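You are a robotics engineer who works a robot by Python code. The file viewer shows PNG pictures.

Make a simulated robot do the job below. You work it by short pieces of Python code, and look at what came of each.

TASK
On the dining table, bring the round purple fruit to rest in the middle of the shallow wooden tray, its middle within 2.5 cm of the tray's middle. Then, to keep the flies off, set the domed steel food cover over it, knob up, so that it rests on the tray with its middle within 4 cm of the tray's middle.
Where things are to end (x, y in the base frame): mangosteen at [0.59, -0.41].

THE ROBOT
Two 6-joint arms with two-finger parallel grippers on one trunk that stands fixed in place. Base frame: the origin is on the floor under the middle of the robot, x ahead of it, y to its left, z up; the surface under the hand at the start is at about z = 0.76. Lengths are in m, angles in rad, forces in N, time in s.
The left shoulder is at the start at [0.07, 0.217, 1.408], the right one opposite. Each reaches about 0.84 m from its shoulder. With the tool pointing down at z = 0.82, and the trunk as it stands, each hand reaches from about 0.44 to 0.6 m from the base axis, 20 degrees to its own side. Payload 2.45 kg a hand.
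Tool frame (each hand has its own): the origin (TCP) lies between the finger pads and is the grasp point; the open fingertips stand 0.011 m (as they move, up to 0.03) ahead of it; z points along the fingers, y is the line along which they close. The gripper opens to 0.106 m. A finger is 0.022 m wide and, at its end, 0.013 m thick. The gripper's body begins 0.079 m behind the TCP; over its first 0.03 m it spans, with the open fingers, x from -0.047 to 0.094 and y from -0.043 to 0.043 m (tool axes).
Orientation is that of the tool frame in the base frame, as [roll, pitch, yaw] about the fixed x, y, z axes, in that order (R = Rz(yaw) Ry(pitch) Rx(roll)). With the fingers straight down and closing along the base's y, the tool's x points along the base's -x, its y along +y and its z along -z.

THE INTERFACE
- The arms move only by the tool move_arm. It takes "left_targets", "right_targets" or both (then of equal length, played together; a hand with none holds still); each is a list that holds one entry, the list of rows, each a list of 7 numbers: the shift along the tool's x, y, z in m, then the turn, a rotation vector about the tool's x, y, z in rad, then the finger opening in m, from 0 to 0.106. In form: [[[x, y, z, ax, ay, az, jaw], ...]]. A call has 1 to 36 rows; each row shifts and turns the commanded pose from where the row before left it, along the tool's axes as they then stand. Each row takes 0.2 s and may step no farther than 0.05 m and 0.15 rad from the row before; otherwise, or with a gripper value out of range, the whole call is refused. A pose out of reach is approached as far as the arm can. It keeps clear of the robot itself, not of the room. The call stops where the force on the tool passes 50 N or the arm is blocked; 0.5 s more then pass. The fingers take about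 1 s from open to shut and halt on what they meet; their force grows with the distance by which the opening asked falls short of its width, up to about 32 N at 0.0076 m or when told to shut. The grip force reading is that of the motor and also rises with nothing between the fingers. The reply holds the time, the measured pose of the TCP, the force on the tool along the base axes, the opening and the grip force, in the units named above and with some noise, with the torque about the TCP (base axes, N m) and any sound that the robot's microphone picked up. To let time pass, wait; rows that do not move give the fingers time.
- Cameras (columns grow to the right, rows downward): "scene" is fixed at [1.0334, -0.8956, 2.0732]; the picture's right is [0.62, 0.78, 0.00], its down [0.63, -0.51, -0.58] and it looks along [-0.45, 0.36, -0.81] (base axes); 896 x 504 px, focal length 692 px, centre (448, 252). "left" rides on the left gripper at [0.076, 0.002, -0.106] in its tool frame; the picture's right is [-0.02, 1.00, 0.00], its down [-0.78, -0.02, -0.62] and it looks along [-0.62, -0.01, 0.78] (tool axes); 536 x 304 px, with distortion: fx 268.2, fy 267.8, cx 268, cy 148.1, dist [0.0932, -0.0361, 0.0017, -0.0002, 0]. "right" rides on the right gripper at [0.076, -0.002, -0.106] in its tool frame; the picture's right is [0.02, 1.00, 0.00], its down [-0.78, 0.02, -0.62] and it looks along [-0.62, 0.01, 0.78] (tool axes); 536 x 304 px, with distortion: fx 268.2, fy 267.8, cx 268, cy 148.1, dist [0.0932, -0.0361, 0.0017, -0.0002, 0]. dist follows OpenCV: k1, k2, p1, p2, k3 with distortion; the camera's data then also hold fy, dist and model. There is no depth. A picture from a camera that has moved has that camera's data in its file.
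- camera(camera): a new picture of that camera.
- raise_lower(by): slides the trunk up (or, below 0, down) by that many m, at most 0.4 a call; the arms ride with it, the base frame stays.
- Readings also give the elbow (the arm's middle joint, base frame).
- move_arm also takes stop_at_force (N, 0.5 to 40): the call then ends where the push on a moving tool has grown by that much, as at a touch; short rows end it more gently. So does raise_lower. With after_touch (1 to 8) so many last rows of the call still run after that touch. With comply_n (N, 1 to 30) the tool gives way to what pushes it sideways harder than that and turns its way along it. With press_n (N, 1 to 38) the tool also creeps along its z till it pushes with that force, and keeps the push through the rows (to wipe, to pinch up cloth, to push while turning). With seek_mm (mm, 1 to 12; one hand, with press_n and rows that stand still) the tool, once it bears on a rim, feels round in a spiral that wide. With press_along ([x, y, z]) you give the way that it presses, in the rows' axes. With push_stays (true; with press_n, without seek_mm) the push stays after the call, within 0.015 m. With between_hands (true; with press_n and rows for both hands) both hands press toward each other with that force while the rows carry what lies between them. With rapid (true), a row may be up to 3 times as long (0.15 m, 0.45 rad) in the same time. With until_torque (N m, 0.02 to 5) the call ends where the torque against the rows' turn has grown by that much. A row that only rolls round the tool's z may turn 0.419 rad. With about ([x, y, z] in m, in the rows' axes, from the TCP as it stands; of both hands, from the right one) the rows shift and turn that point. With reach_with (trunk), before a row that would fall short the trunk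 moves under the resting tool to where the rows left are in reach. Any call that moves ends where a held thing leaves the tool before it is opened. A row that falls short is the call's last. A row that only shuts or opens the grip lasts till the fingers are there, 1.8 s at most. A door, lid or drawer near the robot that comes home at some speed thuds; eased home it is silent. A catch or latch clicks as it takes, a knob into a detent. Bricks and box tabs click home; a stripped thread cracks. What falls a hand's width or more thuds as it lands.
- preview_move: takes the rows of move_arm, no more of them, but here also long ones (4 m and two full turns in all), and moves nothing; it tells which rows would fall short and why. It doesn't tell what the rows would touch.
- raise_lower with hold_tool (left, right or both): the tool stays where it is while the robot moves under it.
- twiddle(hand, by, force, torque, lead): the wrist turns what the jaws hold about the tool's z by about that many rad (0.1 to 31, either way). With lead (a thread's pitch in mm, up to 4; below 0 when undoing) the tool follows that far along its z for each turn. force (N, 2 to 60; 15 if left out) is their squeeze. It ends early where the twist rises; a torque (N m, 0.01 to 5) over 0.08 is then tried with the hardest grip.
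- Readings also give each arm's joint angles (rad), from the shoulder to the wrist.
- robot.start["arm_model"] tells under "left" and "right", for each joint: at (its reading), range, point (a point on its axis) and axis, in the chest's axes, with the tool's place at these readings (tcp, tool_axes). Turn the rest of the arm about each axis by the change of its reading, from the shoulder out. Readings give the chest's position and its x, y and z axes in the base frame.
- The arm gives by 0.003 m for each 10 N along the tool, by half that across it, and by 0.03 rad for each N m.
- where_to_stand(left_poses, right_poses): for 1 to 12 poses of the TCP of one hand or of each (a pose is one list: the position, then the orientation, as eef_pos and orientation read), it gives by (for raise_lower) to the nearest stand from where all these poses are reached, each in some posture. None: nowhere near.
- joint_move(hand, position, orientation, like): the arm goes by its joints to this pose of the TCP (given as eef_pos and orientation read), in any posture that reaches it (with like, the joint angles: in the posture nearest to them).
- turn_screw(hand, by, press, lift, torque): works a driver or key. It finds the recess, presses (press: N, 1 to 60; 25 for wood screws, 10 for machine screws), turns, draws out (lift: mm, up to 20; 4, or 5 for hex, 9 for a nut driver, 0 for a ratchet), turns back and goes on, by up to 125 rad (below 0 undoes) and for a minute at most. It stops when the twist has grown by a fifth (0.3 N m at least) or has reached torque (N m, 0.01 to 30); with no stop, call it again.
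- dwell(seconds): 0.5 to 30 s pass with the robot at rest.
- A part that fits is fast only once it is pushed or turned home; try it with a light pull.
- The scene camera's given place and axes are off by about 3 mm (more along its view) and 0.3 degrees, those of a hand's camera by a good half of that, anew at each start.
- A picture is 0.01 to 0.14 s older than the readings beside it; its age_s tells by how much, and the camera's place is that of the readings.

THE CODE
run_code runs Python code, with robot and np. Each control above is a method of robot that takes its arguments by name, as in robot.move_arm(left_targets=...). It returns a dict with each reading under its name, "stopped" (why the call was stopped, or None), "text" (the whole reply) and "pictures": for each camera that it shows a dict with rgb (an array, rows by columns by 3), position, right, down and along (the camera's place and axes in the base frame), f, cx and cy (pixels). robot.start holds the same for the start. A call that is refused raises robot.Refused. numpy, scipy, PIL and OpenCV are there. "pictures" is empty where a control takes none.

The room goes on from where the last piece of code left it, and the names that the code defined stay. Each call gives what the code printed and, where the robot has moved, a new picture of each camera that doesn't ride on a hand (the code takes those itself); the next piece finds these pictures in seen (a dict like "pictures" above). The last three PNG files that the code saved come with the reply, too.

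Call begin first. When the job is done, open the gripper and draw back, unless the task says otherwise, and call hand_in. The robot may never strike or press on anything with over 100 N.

Request:
begin()

```text
The code runs in /workdir/runs/start0.
clock: 0.0
left_eef_pos: [0.5312, 0.2159, 1.0208]
left_orientation: [3.139, -0.001, -3.141]
left_contact_force: [-0.3, -0.4, 0.7]
left_ft_torque: [0.02, 0.03, -0.04]
left_width: 0.106
left_finger_force: 0.1
left_joint angles: [0.421, 0.002, 0.0, 1.527, 0.002, -1.946, 0.0]
left_elbow: [0.2177, 0.2128, 1.1483]
right_eef_pos: [0.3826, -0.4818, 1.0219]
right_orientation: [-3.141, -0.002, -3.14]
right_contact_force: [-0.7, 0.4, -0.6]
right_ft_torque: [0.0, 0.01, 0.0]
right_width: 0.1059
right_finger_force: 0.0
right_joint angles: [-0.459, 1.522, 0.0, 1.765, 1.428, -1.129, 0.215]
right_elbow: [0.089, -0.514, 1.3827]
trunk travel left (down, up): [-0.881, 0.059]
chest position: [0.0028, -0.0014, 1.4079]
chest axes: [[1.0, 0.0, -0.0026], [0.0, 1.0, 0.0013], [0.0026, -0.0013, 1.0]]
at 0 s; pictures: scene
```

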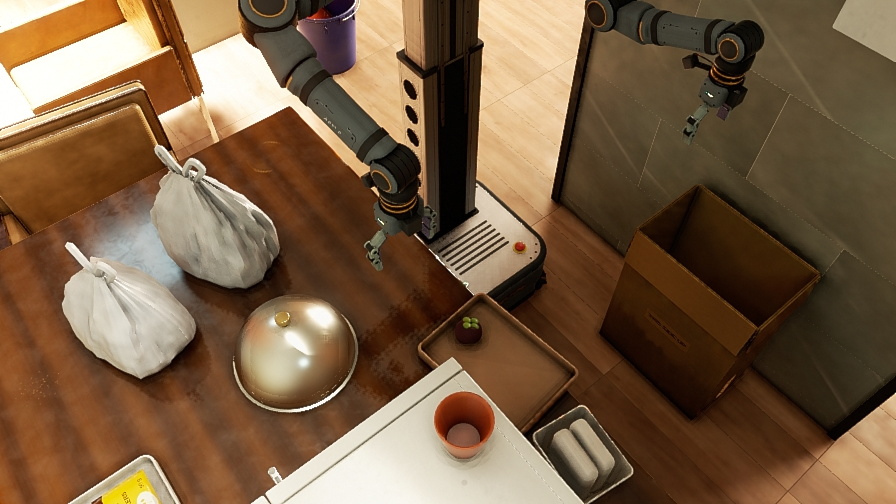

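```python
from PIL import Image
import cv2, json
print(robot.start.keys())
print(robot.start['text'])
print(robot.start['arm_model'])
p=robot.start['pictures']['scene']
print({k:v for k,v in p.items() if k!='rgb'})
im=Image.fromarray(p['rgb'])
im.crop((380,250,680,504)).resize((1200,1016),Image.LANCZOS).save('a.png')
r=robot.camera(camera='right'); Image.fromarray(r['pictures']['right']['rgb']).resize((1072,608),Image.LANCZOS).save('r.png')
print({k:v for k,v in r['pictures']['right'].items() if k!='rgb'})
l=robot.camera(camera='left'); Image.fromarray(l['pictures']['left']['rgb']).resize((1072,608),Image.LANCZOS).save('l.png')
print(r.keys())
```

```text
dict_keys(['stopped', 'text', 'clock', 'left_eef_pos', 'left_orientation', 'left_contact_force', 'left_ft_torque', 'left_width', 'left_finger_force', 'left_joint angles', 'left_elbow', 'right_eef_pos', 'right_orientation', 'right_contact_force', 'right_ft_torque', 'right_width', 'right_finger_force', 'right_joint angles', 'right_elbow', 'trunk travel left (down, up)', 'chest position', 'chest axes', 'pictures', 'arm_model'])
clock: 0.0
left_eef_pos: [0.5312, 0.2159, 1.0208]
left_orientation: [3.139, -0.001, -3.141]
left_contact_force: [-0.3, -0.4, 0.7]
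left_ft_torque: [0.02, 0.03, -0.04]
left_width: 0.106
left_finger_force: 0.1
left_joint angles: [0.421, 0.002, 0.0, 1.527, 0.002, -1.946, 0.0]
left_elbow: [0.2177, 0.2128, 1.1483]
right_eef_pos: [0.3826, -0.4818, 1.0219]
right_orientation: [-3.141, -0.002, -3.14]
right_contact_force: [-0.7, 0.4, -0.6]
right_ft_torque: [0.0, 0.01, 0.0]
right_width: 0.1059
right_finger_force: 0.0
right_joint angles: [-0.459, 1.522, 0.0, 1.765, 1.428, -1.129, 0.215]
right_elbow: [0.089, -0.514, 1.3827]
trunk travel left (down, up): [-0.881, 0.059]
chest position: [0.0028, -0.0014, 1.4079]
chest axes: [[1.0, 0.0, -0.0026], [0.0, 1.0, 0.0013], [0.0026, -0.0013, 1.0]]
{'left': {'at': [0.42045, 0.00105, 0.0, 1.52769, 0.00122, -1.94657, 0.0], 'range': [[-1.15192, 2.96706], [-0.40143, 2.56563], [0.0, 0.0], [0.03491, 2.51327], [-2.86234, 2.86234], [-2.00713, 0.95993], [-3.00197, 3.00197]], 'point': [[0.0664, 0.1495, 0.0004], [0.0664, 0.2185, 0.0003], [0.103, 0.2185, -0.0811], [0.2155, 0.2185, -0.2589], [0.3223, 0.2185, -0.2481], [0.5259, 0.2186, -0.1668], [0.5261, 0.2185, -0.2218]], 'axis': [[0.0, -1.0, 0.0013], [0.9119, 0.0005, 0.4105], [0.0, 0.0, 0.0], [0.0004, -1.0, 0.0004], [-0.9287, -0.0005, -0.3708], [0.0, -1.0, 0.0015], [-0.0041, 0.0015, 1.0]], 'slides': [False, False, False, False, False, False, False], 'tcp': [0.5268, 0.2183, -0.3838], 'tool_axes': [[-1.0, 0.0, -0.0041], [0.0, 1.0, -0.0015], [0.0041, -0.0015, -1.0]]}, 'right': {'at': [-0.45902, 1.52158, 0.0, 1.76488, 1.42785, -1.12975, 0.21468], 'range': [[-1.15192, 2.96706], [-0.40143, 2.56563], [0.0, 0.0], [0.03491, 2.51327], [-2.86234, 2.86234], [-2.00713, 0.95993], [-3.00197, 3.00197]], 'point': [[0.0664, -0.1458, 0.0008], [0.0664, -0.2149, 0.0009], [0.0645, -0.304, -0.0029], [0.0865, -0.5121, -0.0249], [0.1823, -0.5213, -0.0725], [0.3763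, -0.4792, -0.1655], [0.3764, -0.4793, -0.2205]], 'axis': [[0.0, -1.0, 0.0013], [-0.8976, 0.0006, 0.4408], [0.0, 0.0, 0.0], [0.4403, -0.0481, 0.8966], [0.8849, 0.1921, -0.4243], [0.213, -0.977, 0.0019], [0.0032, -0.0013, -1.0]], 'slides': [False, False, False, False, False, False, False], 'tcp': [0.377, -0.4795, -0.3825], 'tool_axes': [[-1.0, 0.0, -0.0032], [0.0, 1.0, -0.0013], [0.0032, -0.0013, -1.0]]}}
{'position': array([ 1.0334, -0.8956,  2.0732]), 'right': array([0.625 , 0.7806, 0.    ]), 'down': array([ 0.6349, -0.5083, -0.5819]), 'along': array([-0.4543,  0.3637, -0.8133]), 'f': 692.4, 'cx': 448.0, 'cy': 252.0, 'age_s': 0.122}
{'position': array([ 0.3055, -0.4847,  1.1289]), 'right': array([-0.0199,  0.9998,  0.0013]), 'down': array([0.7845, 0.0149, 0.6199]), 'along': array([ 0.6197,  0.0133, -0.7847]), 'f': 268.2, 'cx': 268.0, 'cy': 148.1, 'fy': 267.8, 'dist': array([ 0.0932, -0.0361,  0.0017, -0.0002,  0.    ]), 'model': 'radial', 'age_s': 0.038}
dict_keys(['stopped', 'text', 'taken', 'pictures'])
at 0 s; pictures: a.png, r.png, l.png
```

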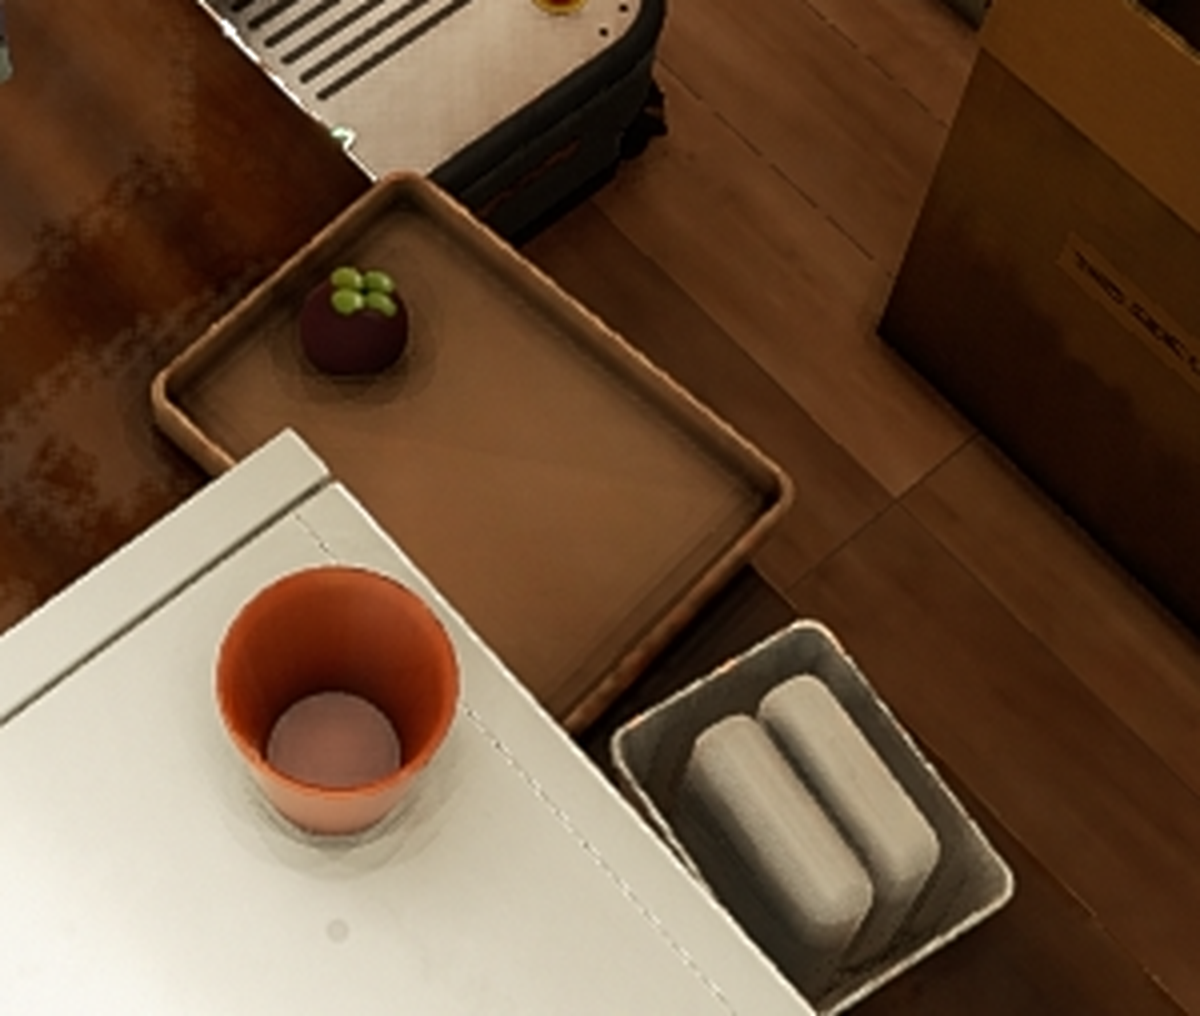

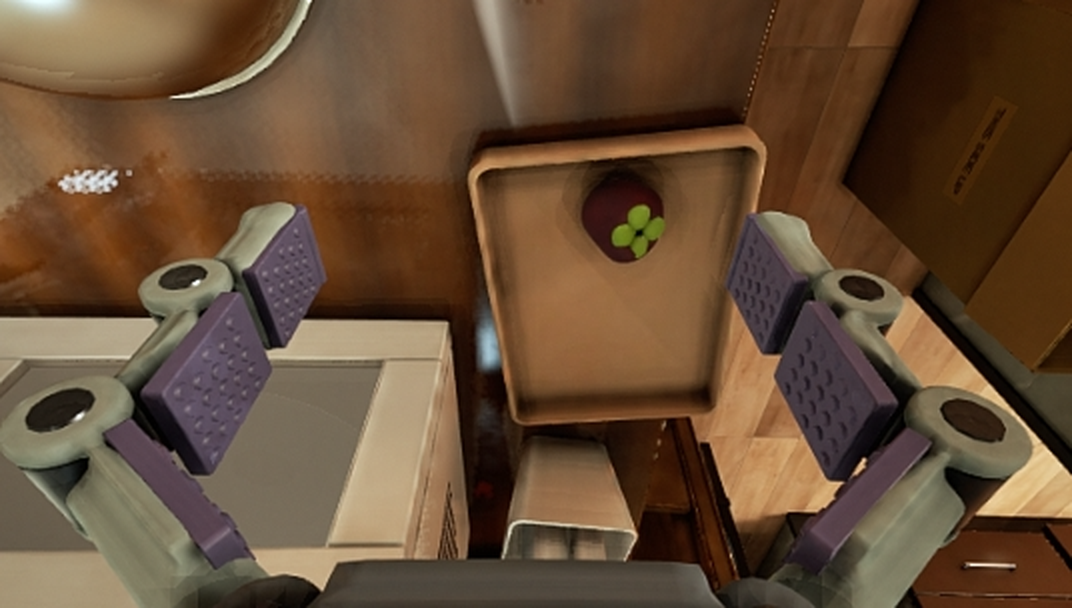

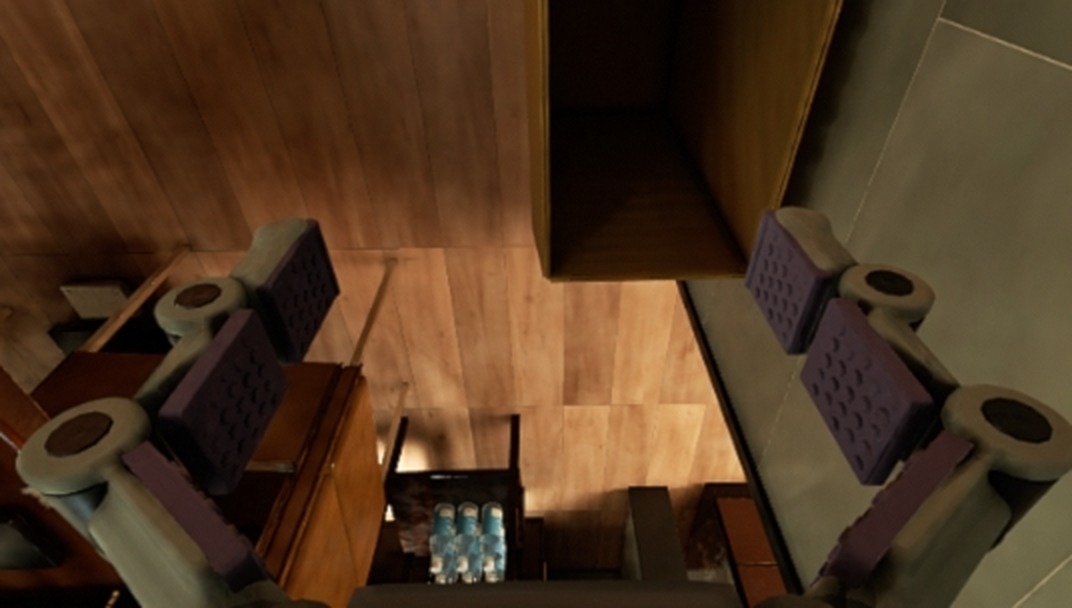

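```python
from scipy.spatial.transform import Rotation as Rot
def ray(p,u,v):
    if 'dist' in p:
        K=np.array([[p['f'],0,p['cx']],[0,p['fy'],p['cy']],[0,0,1]])
        x,y=cv2.undistortPoints(np.array([[[u,v]]],float),K,np.array(p['dist']))[0,0]
    else:
        x=(u-p['cx'])/p['f'];y=(v-p['cy'])/p['f']
    d=x*np.array(p['right'])+y*np.array(p['down'])+np.array(p['along'])
    return np.array(p['position']),d/np.linalg.norm(d)
def onz(p,u,v,z):
    o,d=ray(p,u,v); return o+d*(z-o[2])/d[2]
def tri(*obs):
    A=np.zeros((3,3));b=np.zeros(3);rs=[]
    for p,u,v in obs:
        o,d=ray(p,u,v);M=np.eye(3)-np.outer(d,d);A+=M;b+=M@o;rs.append((o,M))
    X=np.linalg.solve(A,b)
    return X,[round(float(np.linalg.norm(M@(X-o))),4) for o,M in rs]
def proj(p,X):
    X=np.atleast_2d(X)-np.array(p['position'])
    c=np.stack([X@p['right'],X@p['down'],X@p['along']],1)
    x=c[:,0]/c[:,2];y=c[:,1]/c[:,2]
    if 'dist' in p:
        k1,k2,p1,p2,k3=p['dist'];r2=x*x+y*y;s=1+k1*r2+k2*r2*r2
        x,y=x*s+2*p1*x*y+p2*(r2+2*x*x),y*s+p1*(r2+2*y*y)+2*p2*x*y
    return np.stack([x*p['f']+p['cx'],y*p.get('fy',p['f'])+p['cy']],1)
np.set_printoptions(precision=4,suppress=True)
S0=robot.start['pictures']['scene'];R0=r['pictures']['right']
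def a(u,v): return (S0,380+u/4,250+v/4)
def b(u,v): return (R0,u/2,v/2)
print('tray near-right',tri(a(160,395),b(478,160)))
print('tray near-left',tri(a(405,178),b(755,133)))
print('tray far-left',tri(a(788,490),b(712,412)))
print('calyx',tri(a(363,291),b(638,232)))
print('fruit',tri(a(354,326),b(623,215)))
print('mw corner?',onz(S0,452,357,1.05),onz(S0,452,357,1.0),onz(S0,452,357,1.1))
print('mw base corner',onz(R0,448/2,322/2,0.76))
print('tray corner',onz(R0,518/2,420/2,0.785))
print('knob',[onz(S0,283,319,z) for z in (0.86,0.88,0.9,0.92)])
for uv in [(234,365),(358,345),(295,412),(250,398),(340,388)]: print(onz(S0,*uv,0.76))
print('dome rim from hand',[onz(R0,u/2,v/2,0.76) for u,v in [(172,98),(240,82),(290,45),(312,5)]])
print('table edge',onz(R0,778/2,0,0.76),onz(R0,745/2,118/2,0.76),onz(R0,665/2,425/2,0.76),onz(S0,290,107,0.76),onz(S0,465,285,0.76),onz(S0,570,393,0.76))
im.crop((200,260,400,440)).resize((1200,1080),Image.LANCZOS).save('a.png')
```

```text
tray near-right (array([ 0.4655, -0.5192,  0.7755]), [0.0025, 0.0025])
tray near-left (array([ 0.444 , -0.3321,  0.7737]), [0.0025, 0.0025])
tray far-left (array([ 0.714 , -0.3056,  0.7879]), [0.0011, 0.0011])
calyx (array([ 0.4997, -0.4088,  0.8104]), [0.0013, 0.0013])
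fruit (array([ 0.5016, -0.4156,  0.7837]), [0.0012, 0.0012])
mw corner? [ 0.6312 -0.5652  1.05  ] [ 0.6115 -0.549   1.    ] [ 0.6508 -0.5813  1.1   ]
mw base corner [ 0.6282 -0.5577  0.76  ]
tray corner [ 0.7341 -0.4936  0.785 ]
knob [array([ 0.2775, -0.7163,  0.86  ]), array([ 0.29  , -0.7193,  0.88  ]), array([ 0.3024, -0.7222,  0.9   ]), array([ 0.3149, -0.7252,  0.92  ])]
[ 0.2471 -0.8385  0.76  ]
[ 0.3701 -0.6099  0.76  ]
[ 0.4159 -0.7934  0.76  ]
[ 0.3331 -0.8489  0.76  ]
[ 0.4288 -0.6944  0.76  ]
dome rim from hand [array([ 0.4347, -0.7209,  0.76  ]), array([ 0.4227, -0.6741,  0.76  ]), array([ 0.3991, -0.6361,  0.76  ]), array([ 0.3765, -0.617 ,  0.76  ])]
table edge [ 0.3686 -0.3388  0.76  ] [ 0.4386 -0.3387  0.76  ] [ 0.7696 -0.3372  0.76  ] [-0.3528 -0.341   0.76  ] [ 0.3953 -0.3356  0.76  ] [ 0.7306 -0.3351  0.76  ]
at 0 s; pictures: a.png
```

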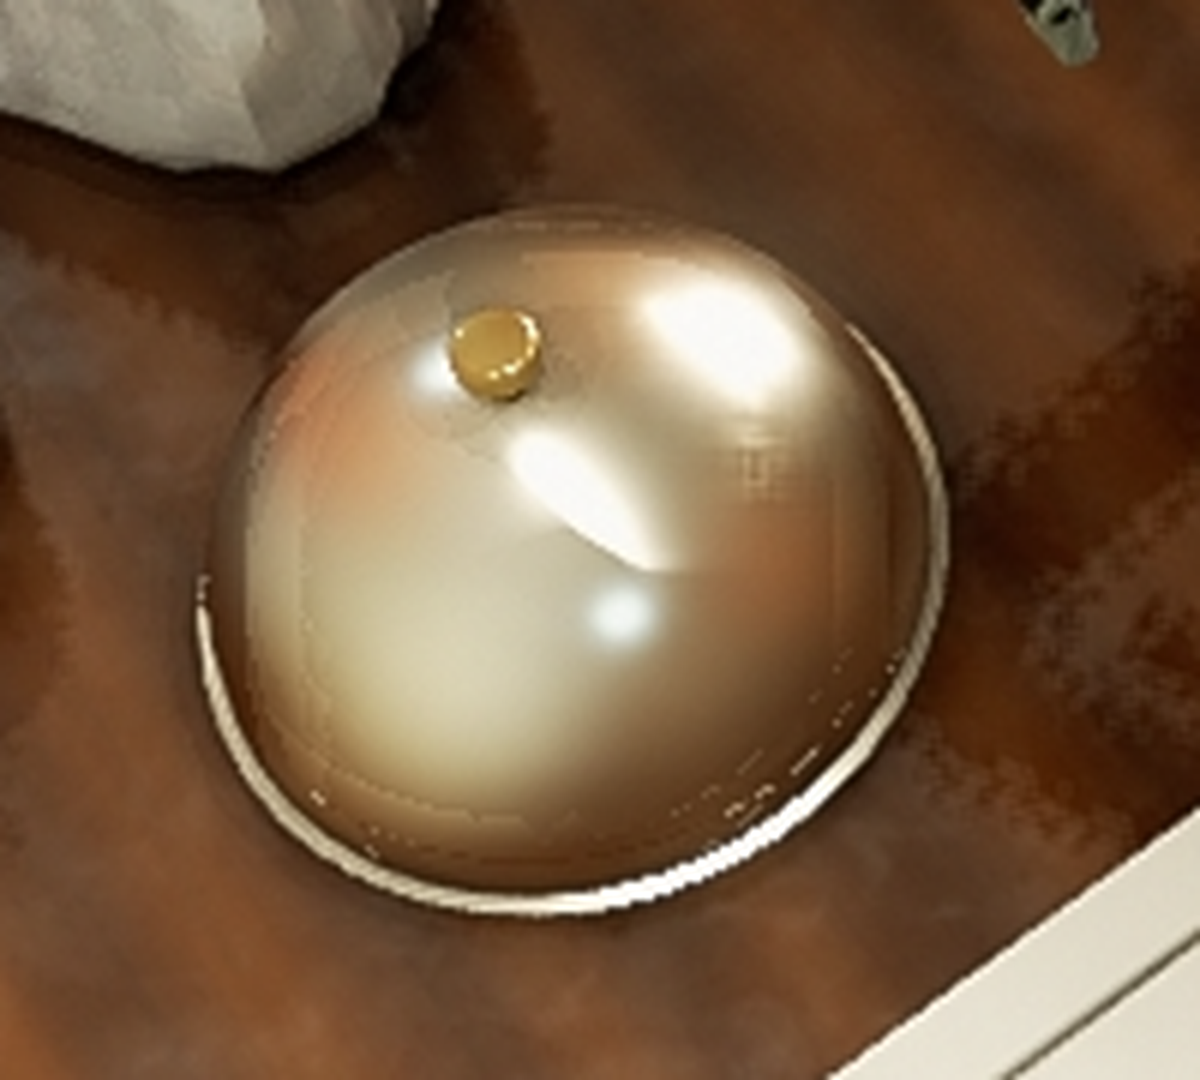

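```python
last=robot.start
def Rof(o): return Rot.from_euler('xyz',o).as_matrix()
def Rdown(psi=0,tilt=0):
    # psi: yaw (deg); tilt: fingers lean toward the looking direction (deg)
    return Rot.from_euler('z',psi,degrees=True).as_matrix()@Rot.from_euler('y',-tilt,degrees=True).as_matrix()@np.diag([-1.,1,-1])
def eul(R): return list(Rot.from_matrix(R).as_euler('xyz'))
def cur(h='right'): return np.array(last[h+'_eef_pos']),Rof(last[h+'_orientation'])
def mkrows(P0,R0_,P1,R1,jaw,step=0.025,astep=0.08,ease=True):
    rv=Rot.from_matrix(R0_.T@R1).as_rotvec()
    n=int(max(1,np.ceil(np.linalg.norm(P1-P0)/step),np.ceil(np.linalg.norm(rv)/astep)))
    if ease and n>=2:
        w=np.array([0.33,0.67]+[1]*(n-2)+[0.67,0.33]); 
    else: w=np.ones(n)
    s=np.concatenate([[0],np.cumsum(w)/w.sum()])
    rows=[]
    for i in range(len(w)):
        Ri=R0_@Rot.from_rotvec(rv*s[i]).as_matrix()
        ds=s[i+1]-s[i]
        rows.append([float(x) for x in list(Ri.T@(P1-P0)*ds)+list(rv*ds)+[jaw]])
    return rows
def show(res,h='right'):
    print('t',res.get('clock'),'stopped',res['stopped'],'pos',res[h+'_eef_pos'],'ori',res[h+'_orientation'],'F',res[h+'_contact_force'],'T',res[h+'_ft_torque'],'w',res[h+'_width'],'gf',res[h+'_finger_force'],'\n  q',res[h+'_joint angles'],'elbow',res[h+'_elbow'],'chest',res['chest position'])
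    extra=[x for x in res['text'].split('\n') if not x.startswith(('left_','right_','clock','trunk travel','chest '))]
    if extra: print('  ',extra)
def go(P,R=None,jaw=0.106,h='right',step=0.025,astep=0.08,**kw):
    global last
    P0,Rc=cur(h)
    if R is None: R=Rc
    rows=mkrows(P0,Rc,np.array(P,float),R,jaw,step,astep)
    for i in range(0,len(rows),36):
        last=robot.move_arm(**{h+'_targets':[rows[i:i+36]]},**kw)
        if last['stopped']: break
    show(last,h); return last
def pv(*wps,h='right',jaw=0.106):
    P0,Rc=cur(h);rows=[]
    for P,R in wps:
        rows+=mkrows(P0,Rc,np.array(P,float),R,jaw,0.05,0.15,False);P0,Rc=np.array(P,float),R
    print(len(rows),robot.preview_move(**{h+'_targets':[rows]})['text'])
pics={}
def snap(name,cam='right',sc=2):
    p=robot.camera(camera=cam)['pictures'][cam];pics[name]=p
    I=Image.fromarray(p['rgb']);I.resize((int(I.width*sc),int(I.height*sc)),Image.LANCZOS).save(name+'.png');return p
def crop(p,box,sc,name):
    I=Image.fromarray(p['rgb']).crop(box);I.resize((int(I.width*sc),int(I.height*sc)),Image.LANCZOS).save(name)
print('box top', tri((S0,700,186),(l['pictures']['left'],548/2,275/2)), onz(S0,692,419,0),onz(S0,600,332,0))
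for z in (0.4,0.45,0.5,0.55,0.6): print(z,onz(S0,738,355,z),onz(S0,626,258,z),onz(S0,820,274,z),onz(S0,700,186,z))
print('bag1',onz(S0,245,287,0.78),onz(S0,278,245,0.8),[onz(S0,160,148,z) for z in (0.95,1.0,1.05,1.1)])
print('bag2',onz(S0,142,377,0.78),onz(S0,195,325,0.8),[onz(S0,68,244,z) for z in (0.95,1.0,1.05)])
print(robot.where_to_stand(right_poses=[[0.5,-0.415,0.785]+eul(Rdown()),[0.59,-0.41,0.785]+eul(Rdown()),[0.59,-0.41,0.91]+eul(Rdown()),[0.59,-0.41,1.02]+eul(Rdown()),[0.30,-0.72,0.89]+eul(Rdown(-60)),[0.30,-0.72,1.02]+eul(Rdown(-60))])['text'])
pv(([0.34,-0.52,1.02],Rdown(-90)))
```

```text
box top (array([0.5994, 0.203 , 0.9041]), [0.0225, 0.0225]) [0.8575 0.2266 0.    ] [0.4595 0.2259 0.    ]
0.4 [0.851 0.248 0.4  ] [0.4443 0.2493 0.4   ] [0.8356 0.6471 0.4   ] [0.399  0.6416 0.4   ]
0.45 [0.8565 0.2138 0.45  ] [0.4619 0.2151 0.45  ] [0.8415 0.601  0.45  ] [0.4179 0.5957 0.45  ]
0.5 [0.8619 0.1796 0.5   ] [0.4795 0.1809 0.5   ] [0.8474 0.5549 0.5   ] [0.4369 0.5498 0.5   ]
0.55 [0.8674 0.1455 0.55  ] [0.4971 0.1467 0.55  ] [0.8533 0.5088 0.55  ] [0.4558 0.5038 0.55  ]
0.6 [0.8728 0.1113 0.6   ] [0.5147 0.1125 0.6   ] [0.8592 0.4627 0.6   ] [0.4748 0.4579 0.6   ]
bag1 [ 0.1043 -0.7281  0.78  ] [ 0.0649 -0.6162  0.8   ] [array([-0.2194, -0.7171,  0.95  ]), array([-0.1636, -0.725 ,  1.    ]), array([-0.1078, -0.733 ,  1.05  ]), array([-0.0521, -0.7409,  1.1   ])]
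bag2 [ 0.1661 -0.9985  0.78  ] [ 0.1371 -0.8594  0.8   ] [array([-0.0871, -0.9775,  0.95  ]), array([-0.0372, -0.9739,  1.    ]), array([ 0.0126, -0.9702,  1.05  ])]
by: None
11 right hand would fall short: row 1, 3, 5, 8, 11 (row 1: the arm can't take that pose from this posture; short by 0.005 m and 0.087 rad; the last pose is in reach with the trunk moved by -0.45 m; with reach_with the robot looks for a place from which the rows are in reach)
at 0 s; pictures: scene
```

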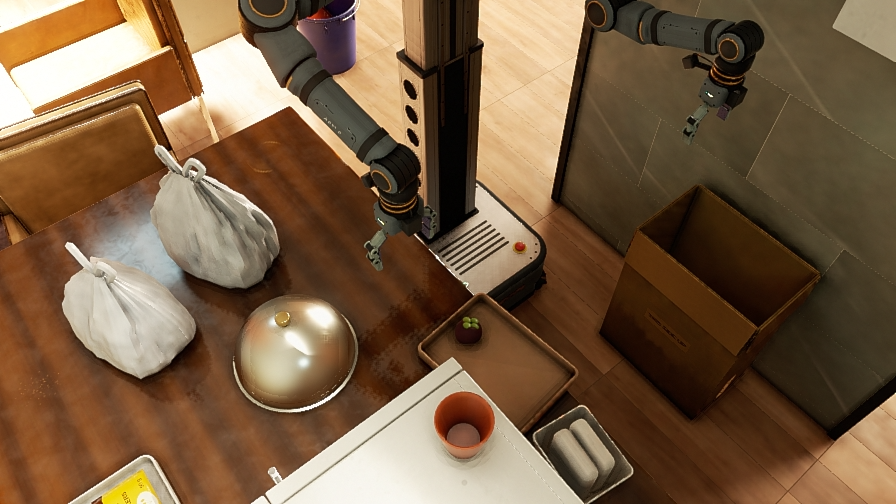

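```python
from scipy.optimize import least_squares
AM=robot.start['arm_model']['right']
q0=np.array(AM['at']);rng=np.array(AM['range']);pts=np.array(AM['point']);axs=np.array(AM['axis'])
CH0=np.array(robot.start['chest position']);CA=np.array(robot.start['chest axes']).T
idx=[0,1,3,4,5,6]
def fk(q,dz=0,full=False):
    R=np.eye(3);t=np.zeros(3);P=[]
    for i in range(7):
        P.append(R@pts[i]+t)
        if i==2: continue
        Ri=Rot.from_rotvec(axs[i]/np.linalg.norm(axs[i])*(q[i]-q0[i])).as_matrix()
        t=R@(pts[i]-Ri@pts[i])+t;R=R@Ri
    c=CH0+[0,0,dz]
    p=CA@(R@np.array(AM['tcp'])+t)+c;Rt=CA@R@np.array(AM['tool_axes']).T
    if full: return p,Rt,[CA@x+c for x in P]
    return p,Rt
def ik(P,R,dz,seed):
    def f(x):
        q=np.zeros(7);q[idx]=x;p,Rt=fk(q,dz)
        return np.concatenate([p-P,0.2*Rot.from_matrix(R.T@Rt).as_rotvec()])
    s=least_squares(f,np.clip(np.array(seed)[idx],rng[idx,0]+1e-3,rng[idx,1]-1e-3),bounds=(rng[idx,0],rng[idx,1]),max_nfev=60)
    q=np.zeros(7);q[idx]=s.x;return q,np.linalg.norm(s.fun)
def allik(P,R,dz,n=14):
    rs=np.random.RandomState(0);out=[]
    for k in range(n):
        q,e=ik(np.array(P),R,dz,rs.uniform(rng[:,0],rng[:,1]+1e-9))
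        if e<1e-3 and not any(np.abs(q-o).max()<0.05 for o in out): out.append(q)
    return out
print(fk(q0))
import time;t0=time.time()
for name,P,R in [('start',[0.3826,-0.4818,1.022],Rdown()),('fruit',[0.5,-0.415,0.785],Rdown()),('mid',[0.59,-0.41,0.785],Rdown()),('midknob',[0.59,-0.41,0.92],Rdown()),('knob',[0.30,-0.72,0.89],Rdown())]:
    for dz in (0,-0.15,-0.25,-0.35):
        for q in allik(P,R,dz,8): print(name,dz,q.round(2),'elbow',fk(q,dz,True)[2][3].round(3))
print(time.time()-t0)
```

```text
(array([ 0.3788, -0.4804,  1.0238]), array([[-1.    , -0.    ,  0.0006],
       [ 0.    ,  1.    ,  0.    ],
       [-0.0006,  0.    , -1.    ]]))
start 0 [-0.35  1.37  0.    1.75  1.32 -1.26  0.18] elbow [ 0.077 -0.508  1.344]
start 0 [-0.64  1.77  0.    1.75 -1.51  0.91 -2.92] elbow [ 0.127 -0.508  1.437]
start -0.35 [ 0.3   1.86  0.    1.72  1.91 -1.82  0.15] elbow [ 0.072 -0.501  1.149]
fruit -0.15 [ 0.33  0.48  0.    1.24  0.45 -1.6  -0.15] elbow [ 0.182 -0.354  1.018]
fruit -0.25 [ 0.36  0.59  0.    1.47  0.57 -1.85 -0.06] elbow [ 0.185 -0.381  0.937]
mid -0.15 [ 0.8   0.34  0.    0.56  0.24 -1.4  -0.29] elbow [ 0.292 -0.315  1.085]
mid -0.25 [ 0.74  0.39  0.    0.96  0.29 -1.74 -0.22] elbow [ 0.277 -0.33   0.976]
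mid -0.35 [ 0.84  0.43  0.    1.11  0.31 -1.98 -0.2 ] elbow [ 0.291 -0.339  0.9  ]
midknob 0 [ 0.86  0.33  0.    0.43  0.22 -1.32 -0.31] elbow [ 0.301 -0.312  1.246]
midknob -0.15 [ 0.77  0.41  0.    1.03  0.3  -1.83 -0.21] elbow [ 0.28  -0.334  1.082]
17.425943613052368
at 0 s; pictures: none, as the robot has not moved
```

```python
axn=[a_/max(np.linalg.norm(a_),1e-9) for a_ in axs]
Ks=[np.array([[0,-k[2],k[1]],[k[2],0,-k[0]],[-k[1],k[0],0]]) for k in axn];K2=[k@k for k in Ks]
TCP=np.array(AM['tcp']);TA=np.array(AM['tool_axes']).T;I3=np.eye(3)
def fkj(q,dz=0):
    R=I3;t=np.zeros(3);P=[];A=[]
    for i in idx:
        P.append(R@pts[i]+t);A.append(R@axn[i]);d=q[i]-q0[i]
        Ri=I3+np.sin(d)*Ks[i]+(1-np.cos(d))*K2[i]
        t=R@(pts[i]-Ri@pts[i])+t;R=R@Ri
    p=R@TCP+t;P=np.array(P);A=np.array(A)
    J=np.vstack([CA@np.cross(A,p-P).T,0.2*CA@A.T])
    return CA@p+CH0+[0,0,dz],CA@R@TA,J
def ik(P,R,dz,seed,it=60):
    q=np.clip(np.array(seed,float),rng[:,0],rng[:,1])
    for k in range(it):
        p,Rt,J=fkj(q,dz)
        e=np.concatenate([P-p,0.2*cv2.Rodrigues(R@Rt.T)[0].ravel()]);ne=np.linalg.norm(e)
        if ne<2e-4: break
        d=J.T@np.linalg.solve(J@J.T+(1e-5+0.02*ne*ne)*np.eye(6),e)
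        d*=min(1,0.5/np.abs(d).max())
        q[idx]+=d;q=np.clip(q,rng[:,0],rng[:,1])
    return q,ne
t0=time.time()
for name,P,R in [('knob',[0.30,-0.72,0.89],Rdown()),('knob up',[0.30,-0.72,0.96],Rdown())]:
    for dz in (0,-0.05,-0.1,-0.15,-0.2,-0.25,-0.3,-0.35,-0.4):
        for q in allik(P,R,dz,25): print(name,dz,q.round(2),'elbow',fk(q,dz,True)[2][3].round(3))
print(time.time()-t0)
print(robot.where_to_stand(right_poses=[[0.30,-0.72,0.89]+eul(Rdown())])['text'])
print(robot.where_to_stand(right_poses=[[0.5,-0.415,0.785]+eul(Rdown()),[0.59,-0.41,0.785]+eul(Rdown()),[0.59,-0.41,0.91]+eul(Rdown())])['text'])
```

```text
knob -0.05 [ 0.14  1.06  0.    0.62  1.14 -1.26 -0.84] elbow [ 0.119 -0.476  1.219]
knob -0.1 [-0.11  1.24  0.    0.85  1.39 -1.27 -0.71] elbow [ 0.088 -0.497  1.208]
knob up 0 [ 0.04  1.13  0.    0.73  1.24 -1.27 -0.78] elbow [ 0.103 -0.485  1.282]
knob up -0.05 [-0.23  1.33  0.    0.91  1.52 -1.24 -0.68] elbow [ 0.082 -0.505  1.282]
knob up -0.05 [-1.1   1.81  0.    0.91  2.54 -0.88 -0.89] elbow [ 0.146 -0.505  1.364]
knob up -0.4 [ 0.33  1.74  0.    0.94  1.5  -1.94 -0.67] elbow [ 0.081 -0.51   1.064]
13.287783145904541
by: -0.1
by: None
at 0 s; pictures: scene
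```

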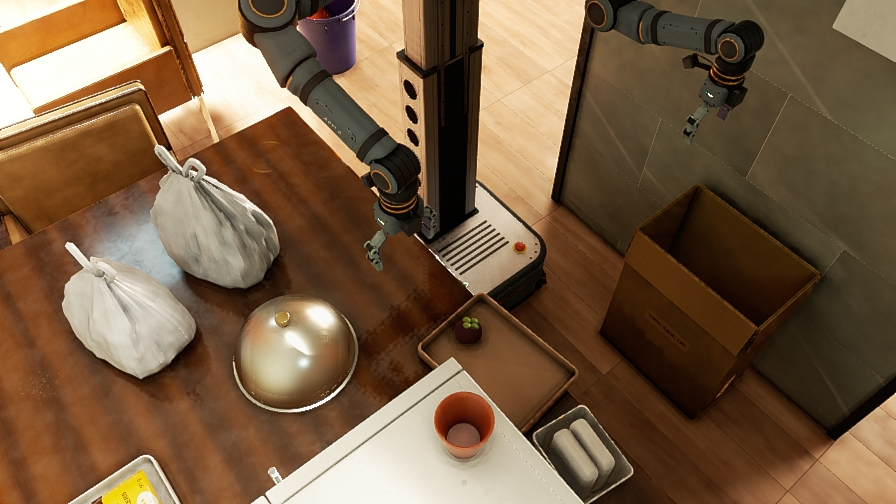

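```python
def qnow(): return np.array(last['right_joint angles'])
def dznow(): return last['chest position'][2]-CH0[2]
def track(wps,dz=None,q=None,start=None,verbose=True):
    P0,Rc=start if start else cur()
    q=qnow() if q is None else q;dz=dznow() if dz is None else dz
    for P,R in wps:
        P=np.array(P,float);rv=Rot.from_matrix(Rc.T@R).as_rotvec()
        n=int(max(1,np.linalg.norm(P-P0)/0.01,np.linalg.norm(rv)/0.05));me=0;mq=0;ms=9
        for s in np.arange(1,n+1)/n:
            qn,e=ik(P0+(P-P0)*s,Rc@Rot.from_rotvec(rv*s).as_matrix(),dz,q);me=max(me,e);mq=max(mq,np.abs(qn-q).max());q=qn
            ms=min(ms,np.linalg.svd(fkj(q,dz)[2])[1][-1])
        if verbose: print(P,'err %.4f maxdq %.3f minsv %.4f'%(me,mq,ms),q.round(2),'elbow',fk(q,dz,True)[2][3].round(3))
        P0,Rc=P,R
    return q
track([([0.44,-0.46,0.98],Rdown()),([0.48,-0.41,0.97],Rdown())])
pv(([0.44,-0.46,0.98],Rdown()),([0.48,-0.41,0.97],Rdown()))
```

```text
[ 0.44 -0.46  0.98] err 0.0001 maxdq 0.313 minsv 0.0319 [ 0.09  0.78  0.    1.51  0.78 -1.62 -0.04] elbow [ 0.118 -0.426  1.201]
[ 0.48 -0.41  0.97] err 0.0000 maxdq 0.043 minsv 0.0697 [ 0.24  0.55  0.    1.44  0.54 -1.7  -0.07] elbow [ 0.159 -0.373  1.17 ]
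4 every row is in reach
at 0 s; pictures: scene
```

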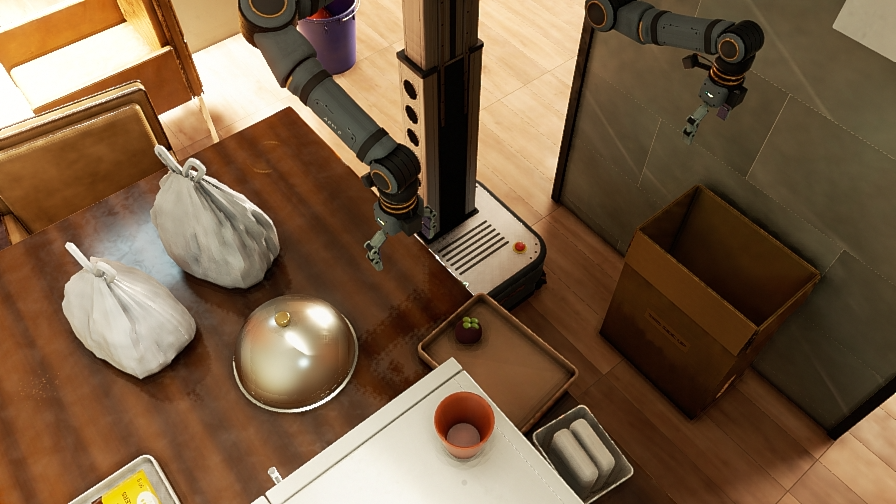

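```python
go([0.44,-0.46,0.98],Rdown(),step=0.012);snap('v1')
go([0.48,-0.41,0.97],Rdown());snap('v2',sc=2.5)
```

```text
t 3.2 stopped None pos [0.4379, -0.4597, 0.9807] ori [-3.141, 0.0, -3.139] F [0.0, -0.4, 0.8] T [-0.04, -0.03, 0.05] w 0.1059 gf 0.1 
  q [0.059, 0.808, 0.0, 1.552, 0.808, -1.614, -0.014] elbow [0.1109, -0.4308, 1.2056] chest [0.003, -0.0011, 1.4077]
   ["right joints allow a turn about the tool's z of: [2.967, -2.967]"]
t 4.8 stopped None pos [0.4807, -0.4101, 0.9718] ori [-3.141, 0.0, -3.14] F [-0.2, 0.6, 0.6] T [-0.04, -0.01, -0.01] w 0.1059 gf 0.0 
  q [0.225, 0.569, 0.0, 1.471, 0.559, -1.709, -0.054] elbow [0.1532, -0.3765, 1.1689] chest [0.0045, -0.0007, 1.4077]
   ["right joints allow a turn about the tool's z of: [2.967, -2.793]"]
at 5 s; pictures: scene, v1.png, v2.png
```

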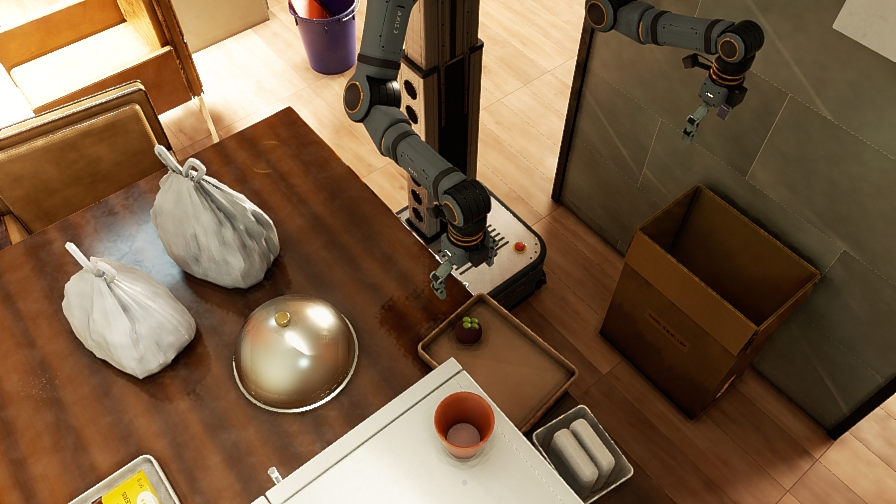

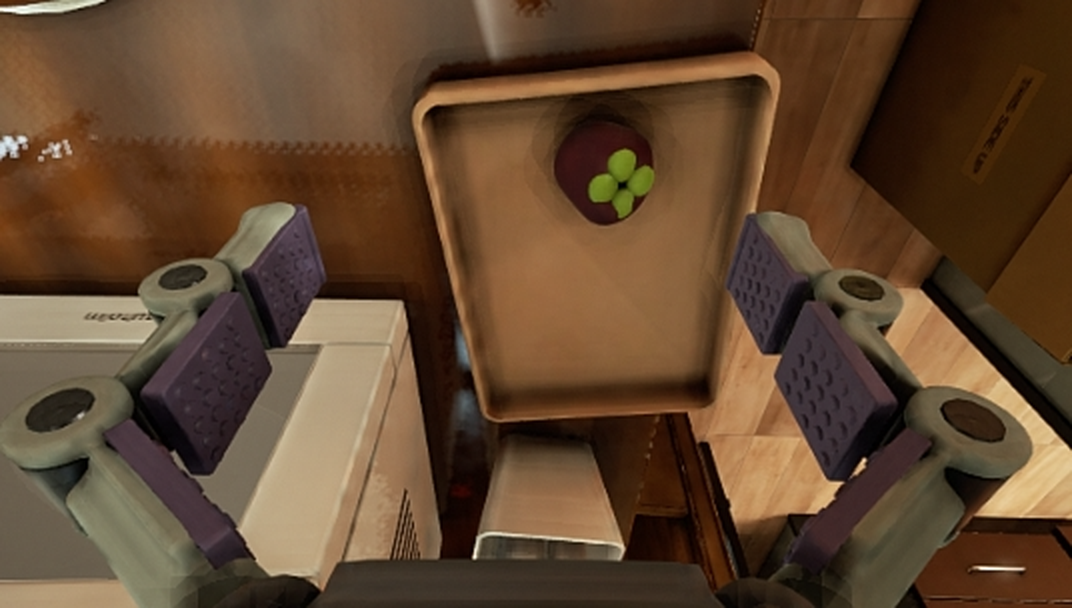

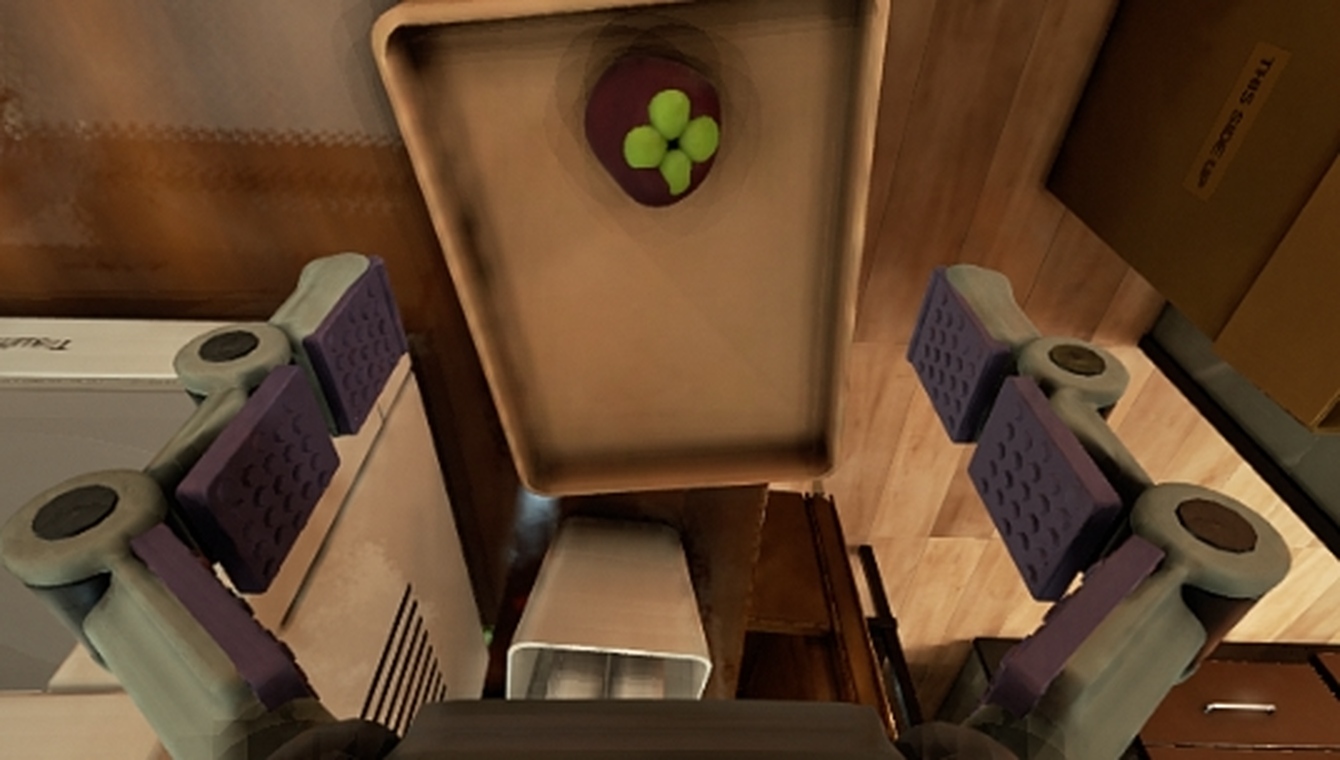

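```python
V1,V2=pics['v1'],pics['v2']
def c(u,v): return (V1,u/2,v/2)
def d(u,v): return (V2,u/2.5,v/2.5)
print('calyx',tri(a(363,291),b(638,232),c(623,185),d(673,144)), tri(b(638,232),c(623,185),d(673,144)))
print('fruit',tri(a(354,326),b(623,215),c(604,170),d(653,127)))
print('mw base corner',tri(b(448,322),c(403,301)))
for z in (0.775,0.78,0.785):
    print(z,'v1 outer rim',[onz(*c(u,v),z)[:2] for u,v in [(413,115),(450,275),(482,405),(500,421),(690,412),(716,395),(779,95),(750,62),(440,92)]])
    print(z,'v0 outer rim',[onz(*b(u,v),z)[:2] for u,v in [(468,178),(492,310),(511,410),(525,424),(700,416),(716,405),(767,155),(745,130),(490,150)]])
    print(z,'scene outer rim',[onz(*a(u,v),z)[:2] for u,v in [(155,405),(215,470),(420,175),(790,475),(795,495),(700,590),(385,178),(160,380)]])
print('holder top',tri(a(612,745),b(512,520),c(477,535),d(510,645)),tri(a(808,622),b(636,530),c(624,540),d(708,657)))
print('holder bottom',onz(*d(565,520),0.755),onz(*d(675,525),0.755))
```

```text
calyx (array([ 0.4995, -0.4095,  0.811 ]), [0.0018, 0.0009, 0.0007, 0.0016]) (array([ 0.4981, -0.4104,  0.8133]), [0.0007, 0.0011, 0.0008])
fruit (array([ 0.5018, -0.4171,  0.7856]), [0.0021, 0.0014, 0.0008, 0.0024])
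mw base corner (array([ 0.6229, -0.5565,  0.7657]), [0.0002, 0.0002])
0.775 v1 outer rim [array([ 0.4762, -0.5291]), array([ 0.5905, -0.5171]), array([ 0.7316, -0.4999]), array([ 0.7532, -0.4845]), array([ 0.7364, -0.3165]), array([ 0.7134, -0.2989]), array([ 0.4617, -0.3222]), array([ 0.4445, -0.3431]), array([ 0.4628, -0.5123])]
0.775 v0 outer rim [array([ 0.4784, -0.5293]), array([ 0.6008, -0.5161]), array([ 0.7312, -0.5009]), array([ 0.7528, -0.4867]), array([ 0.7355, -0.3107]), array([ 0.7183, -0.2985]), array([ 0.4584, -0.323 ]), array([ 0.4411, -0.3425]), array([ 0.4572, -0.5129])]
0.775 scene outer rim [array([ 0.4692, -0.5223]), array([ 0.5182, -0.5208]), array([ 0.4479, -0.3221]), array([ 0.7053, -0.2917]), array([ 0.7149, -0.2977]), array([ 0.7222, -0.3718]), array([ 0.4373, -0.3385]), array([ 0.4592, -0.5113])]
0.78 v1 outer rim [array([ 0.4743, -0.528 ]), array([ 0.5868, -0.5162]), array([ 0.7257, -0.4992]), array([ 0.7469, -0.4841]), array([ 0.7304, -0.3188]), array([ 0.7078, -0.3015]), array([ 0.46  , -0.3244]), array([ 0.4431, -0.345 ]), array([ 0.4612, -0.5115])]
0.78 v0 outer rim [array([ 0.4759, -0.5287]), array([ 0.5966, -0.5157]), array([ 0.7252, -0.5007]), array([ 0.7465, -0.4866]), array([ 0.7294, -0.3132]), array([ 0.7125, -0.3012]), array([ 0.4562, -0.3252]), array([ 0.4392, -0.3445]), array([ 0.4551, -0.5125])]
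0.78 scene outer rim [array([ 0.4714, -0.5237]), array([ 0.5202, -0.5222]), array([ 0.4502, -0.3243]), array([ 0.7066, -0.294 ]), array([ 0.7161, -0.3   ]), array([ 0.7234, -0.3738]), array([ 0.4396, -0.3406]), array([ 0.4614, -0.5128])]
0.785 v1 outer rim [array([ 0.4725, -0.5269]), array([ 0.5831, -0.5153]), array([ 0.7197, -0.4986]), array([ 0.7406, -0.4837]), array([ 0.7243, -0.3211]), array([ 0.7021, -0.3041]), array([ 0.4584, -0.3267]), array([ 0.4418, -0.3469]), array([ 0.4595, -0.5106])]
0.785 v0 outer rim [array([ 0.4735, -0.528 ]), array([ 0.5924, -0.5152]), array([ 0.7192, -0.5004]), array([ 0.7402, -0.4866]), array([ 0.7233, -0.3156]), array([ 0.7067, -0.3038]), array([ 0.4541, -0.3275]), array([ 0.4373, -0.3465]), array([ 0.4529, -0.5121])]
0.785 scene outer rim [array([ 0.4736, -0.5252]), array([ 0.5222, -0.5237]), array([ 0.4524, -0.3266]), array([ 0.7078, -0.2963]), array([ 0.7174, -0.3023]), array([ 0.7246, -0.3758]), array([ 0.4419, -0.3428]), array([ 0.4636, -0.5143])]
holder top (array([ 0.7728, -0.4964,  0.8684]), [0.0043, 0.0019, 0.0013, 0.0023]) (array([ 0.7866, -0.3819,  0.8661]), [0.0013, 0.0004, 0.0021, 0.0022])
holder bottom [ 0.8023 -0.4839  0.755 ] [ 0.8068 -0.4022  0.755 ]
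at 5 s; pictures: none, as the robot has not moved
```

```python
go([0.501,-0.416,0.97],Rdown())
last=robot.raise_lower(by=-0.10);show(last)
snap('v3',sc=2.5)
```

```text
t 5.7 stopped None pos [0.5003, -0.417, 0.9691] ori [3.139, -0.002, 3.132] F [-0.1, -0.6, -0.4] T [0.0, 0.02, -0.01] w 0.1059 gf 0.0 
  q [0.318, 0.527, 0.0, 1.351, 0.504, -1.696, -0.103] elbow [0.1796, -0.3634, 1.1736] chest [0.0041, -0.0008, 1.4077]
   ["right joints allow a turn about the tool's z of: [2.967, -2.793]"]
t 7.6 stopped None pos [0.5006, -0.4175, 0.8696] ori [3.139, 0.0, 3.132] F [0.2, -0.4, 0.6] T [0.0, 0.0, 0.01] w 0.1059 gf 0.0 
  q [0.318, 0.529, 0.0, 1.354, 0.506, -1.698, -0.101] elbow [0.1789, -0.3681, 1.0751] chest [0.0043, 0.0001, 1.3069]
at 8 s; pictures: scene, v3.png
```

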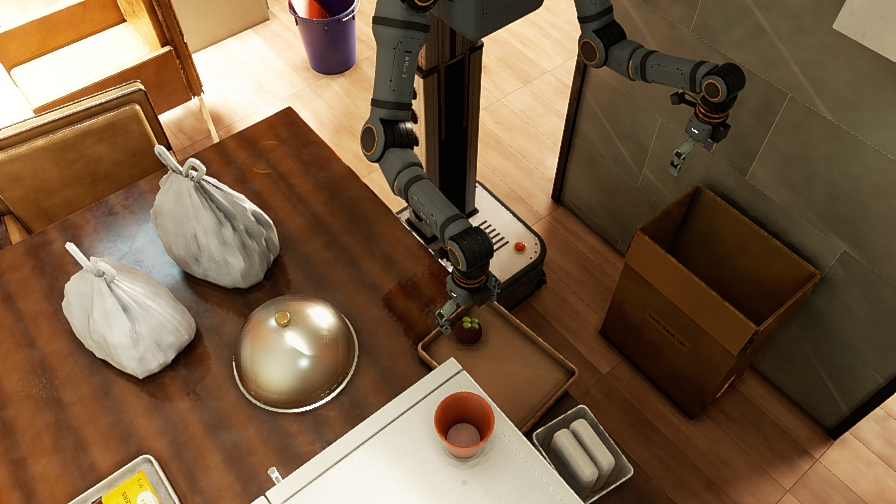

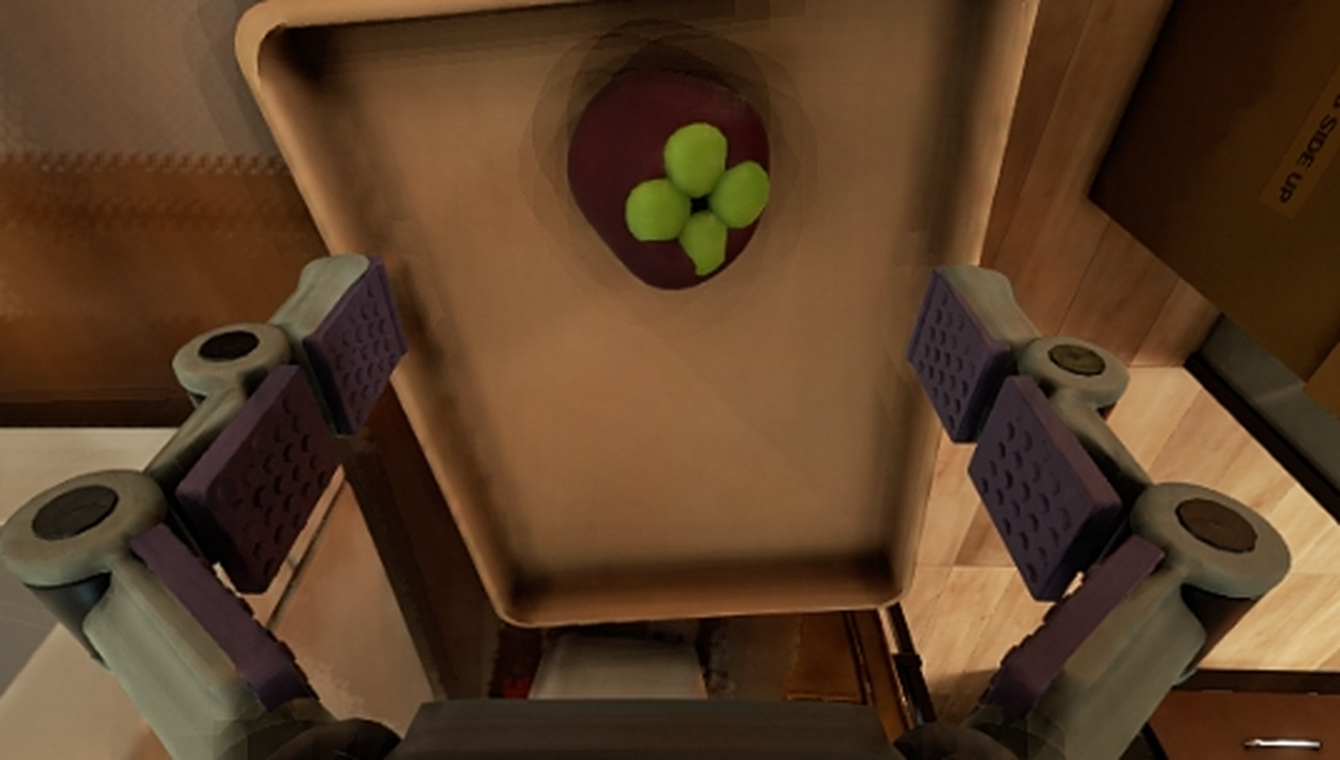

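```python
V3=pics['v3']
def e(u,v): return (V3,u/2.5,v/2.5)
print('calyx',tri(a(363,291),b(638,232),c(623,185),d(673,144),e(699,204)), tri(b(638,232),c(623,185),d(673,144),e(699,204)))
print('fruit',tri(a(354,326),b(623,215),c(604,170),d(653,127),e(668,176)))
for z in (0.785,0.79): print([onz(*e(u,v),z) for u,v in [(568,160),(771,170),(665,68),(670,290)]])
print('tray floor corners',tri(a(405,205),b(742,160),c(750,92)),tri(c(497,392),d(533,455),e(520,575)),tri(c(703,385),d(822,445),e(888,555)))
def hold(jaw,n=3,**kw):
    global last
    last=robot.move_arm(right_targets=[[[0,0,0,0,0,0,jaw]]*n],**kw);show(last);return last
hold(0.056);snap('v4',sc=2.5)
```

```text
calyx (array([ 0.4995, -0.4095,  0.8112]), [0.0018, 0.001, 0.0007, 0.0015, 0.0003]) (array([ 0.4987, -0.4101,  0.8125]), [0.0008, 0.001, 0.001, 0.0006])
fruit (array([ 0.5019, -0.4173,  0.7859]), [0.0022, 0.0017, 0.0007, 0.0023, 0.0009])
[array([ 0.4989, -0.4468,  0.785 ]), array([ 0.501 , -0.3876,  0.785 ]), array([ 0.4737, -0.4189,  0.785 ]), array([ 0.5423, -0.4167,  0.785 ])]
[array([ 0.4969, -0.4461,  0.79  ]), array([ 0.499 , -0.3884,  0.79  ]), array([ 0.4724, -0.4189,  0.79  ]), array([ 0.5392, -0.4167,  0.79  ])]
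tray floor corners (array([ 0.4592, -0.3414,  0.7796]), [0.0016, 0.0009, 0.0011]) (array([ 0.6989, -0.4871,  0.7884]), [0.0019, 0.0044, 0.0028]) (array([ 0.7059, -0.309 ,  0.7698]), [0.0014, 0.0018, 0.0031])
t 9.1 stopped None pos [0.5011, -0.4172, 0.8685] ori [3.137, -0.004, 3.132] F [-1.0, -0.4, -0.4] T [0.03, 0.02, -0.02] w 0.0556 gf 0.0 
  q [0.321, 0.527, 0.0, 1.347, 0.504, -1.698, -0.105] elbow [0.1788, -0.3662, 1.0748] chest [0.0046, 0.0, 1.3069]
   ["right joints allow a turn about the tool's z of: [2.967, -2.793]"]
at 9 s; pictures: scene, v4.png
```

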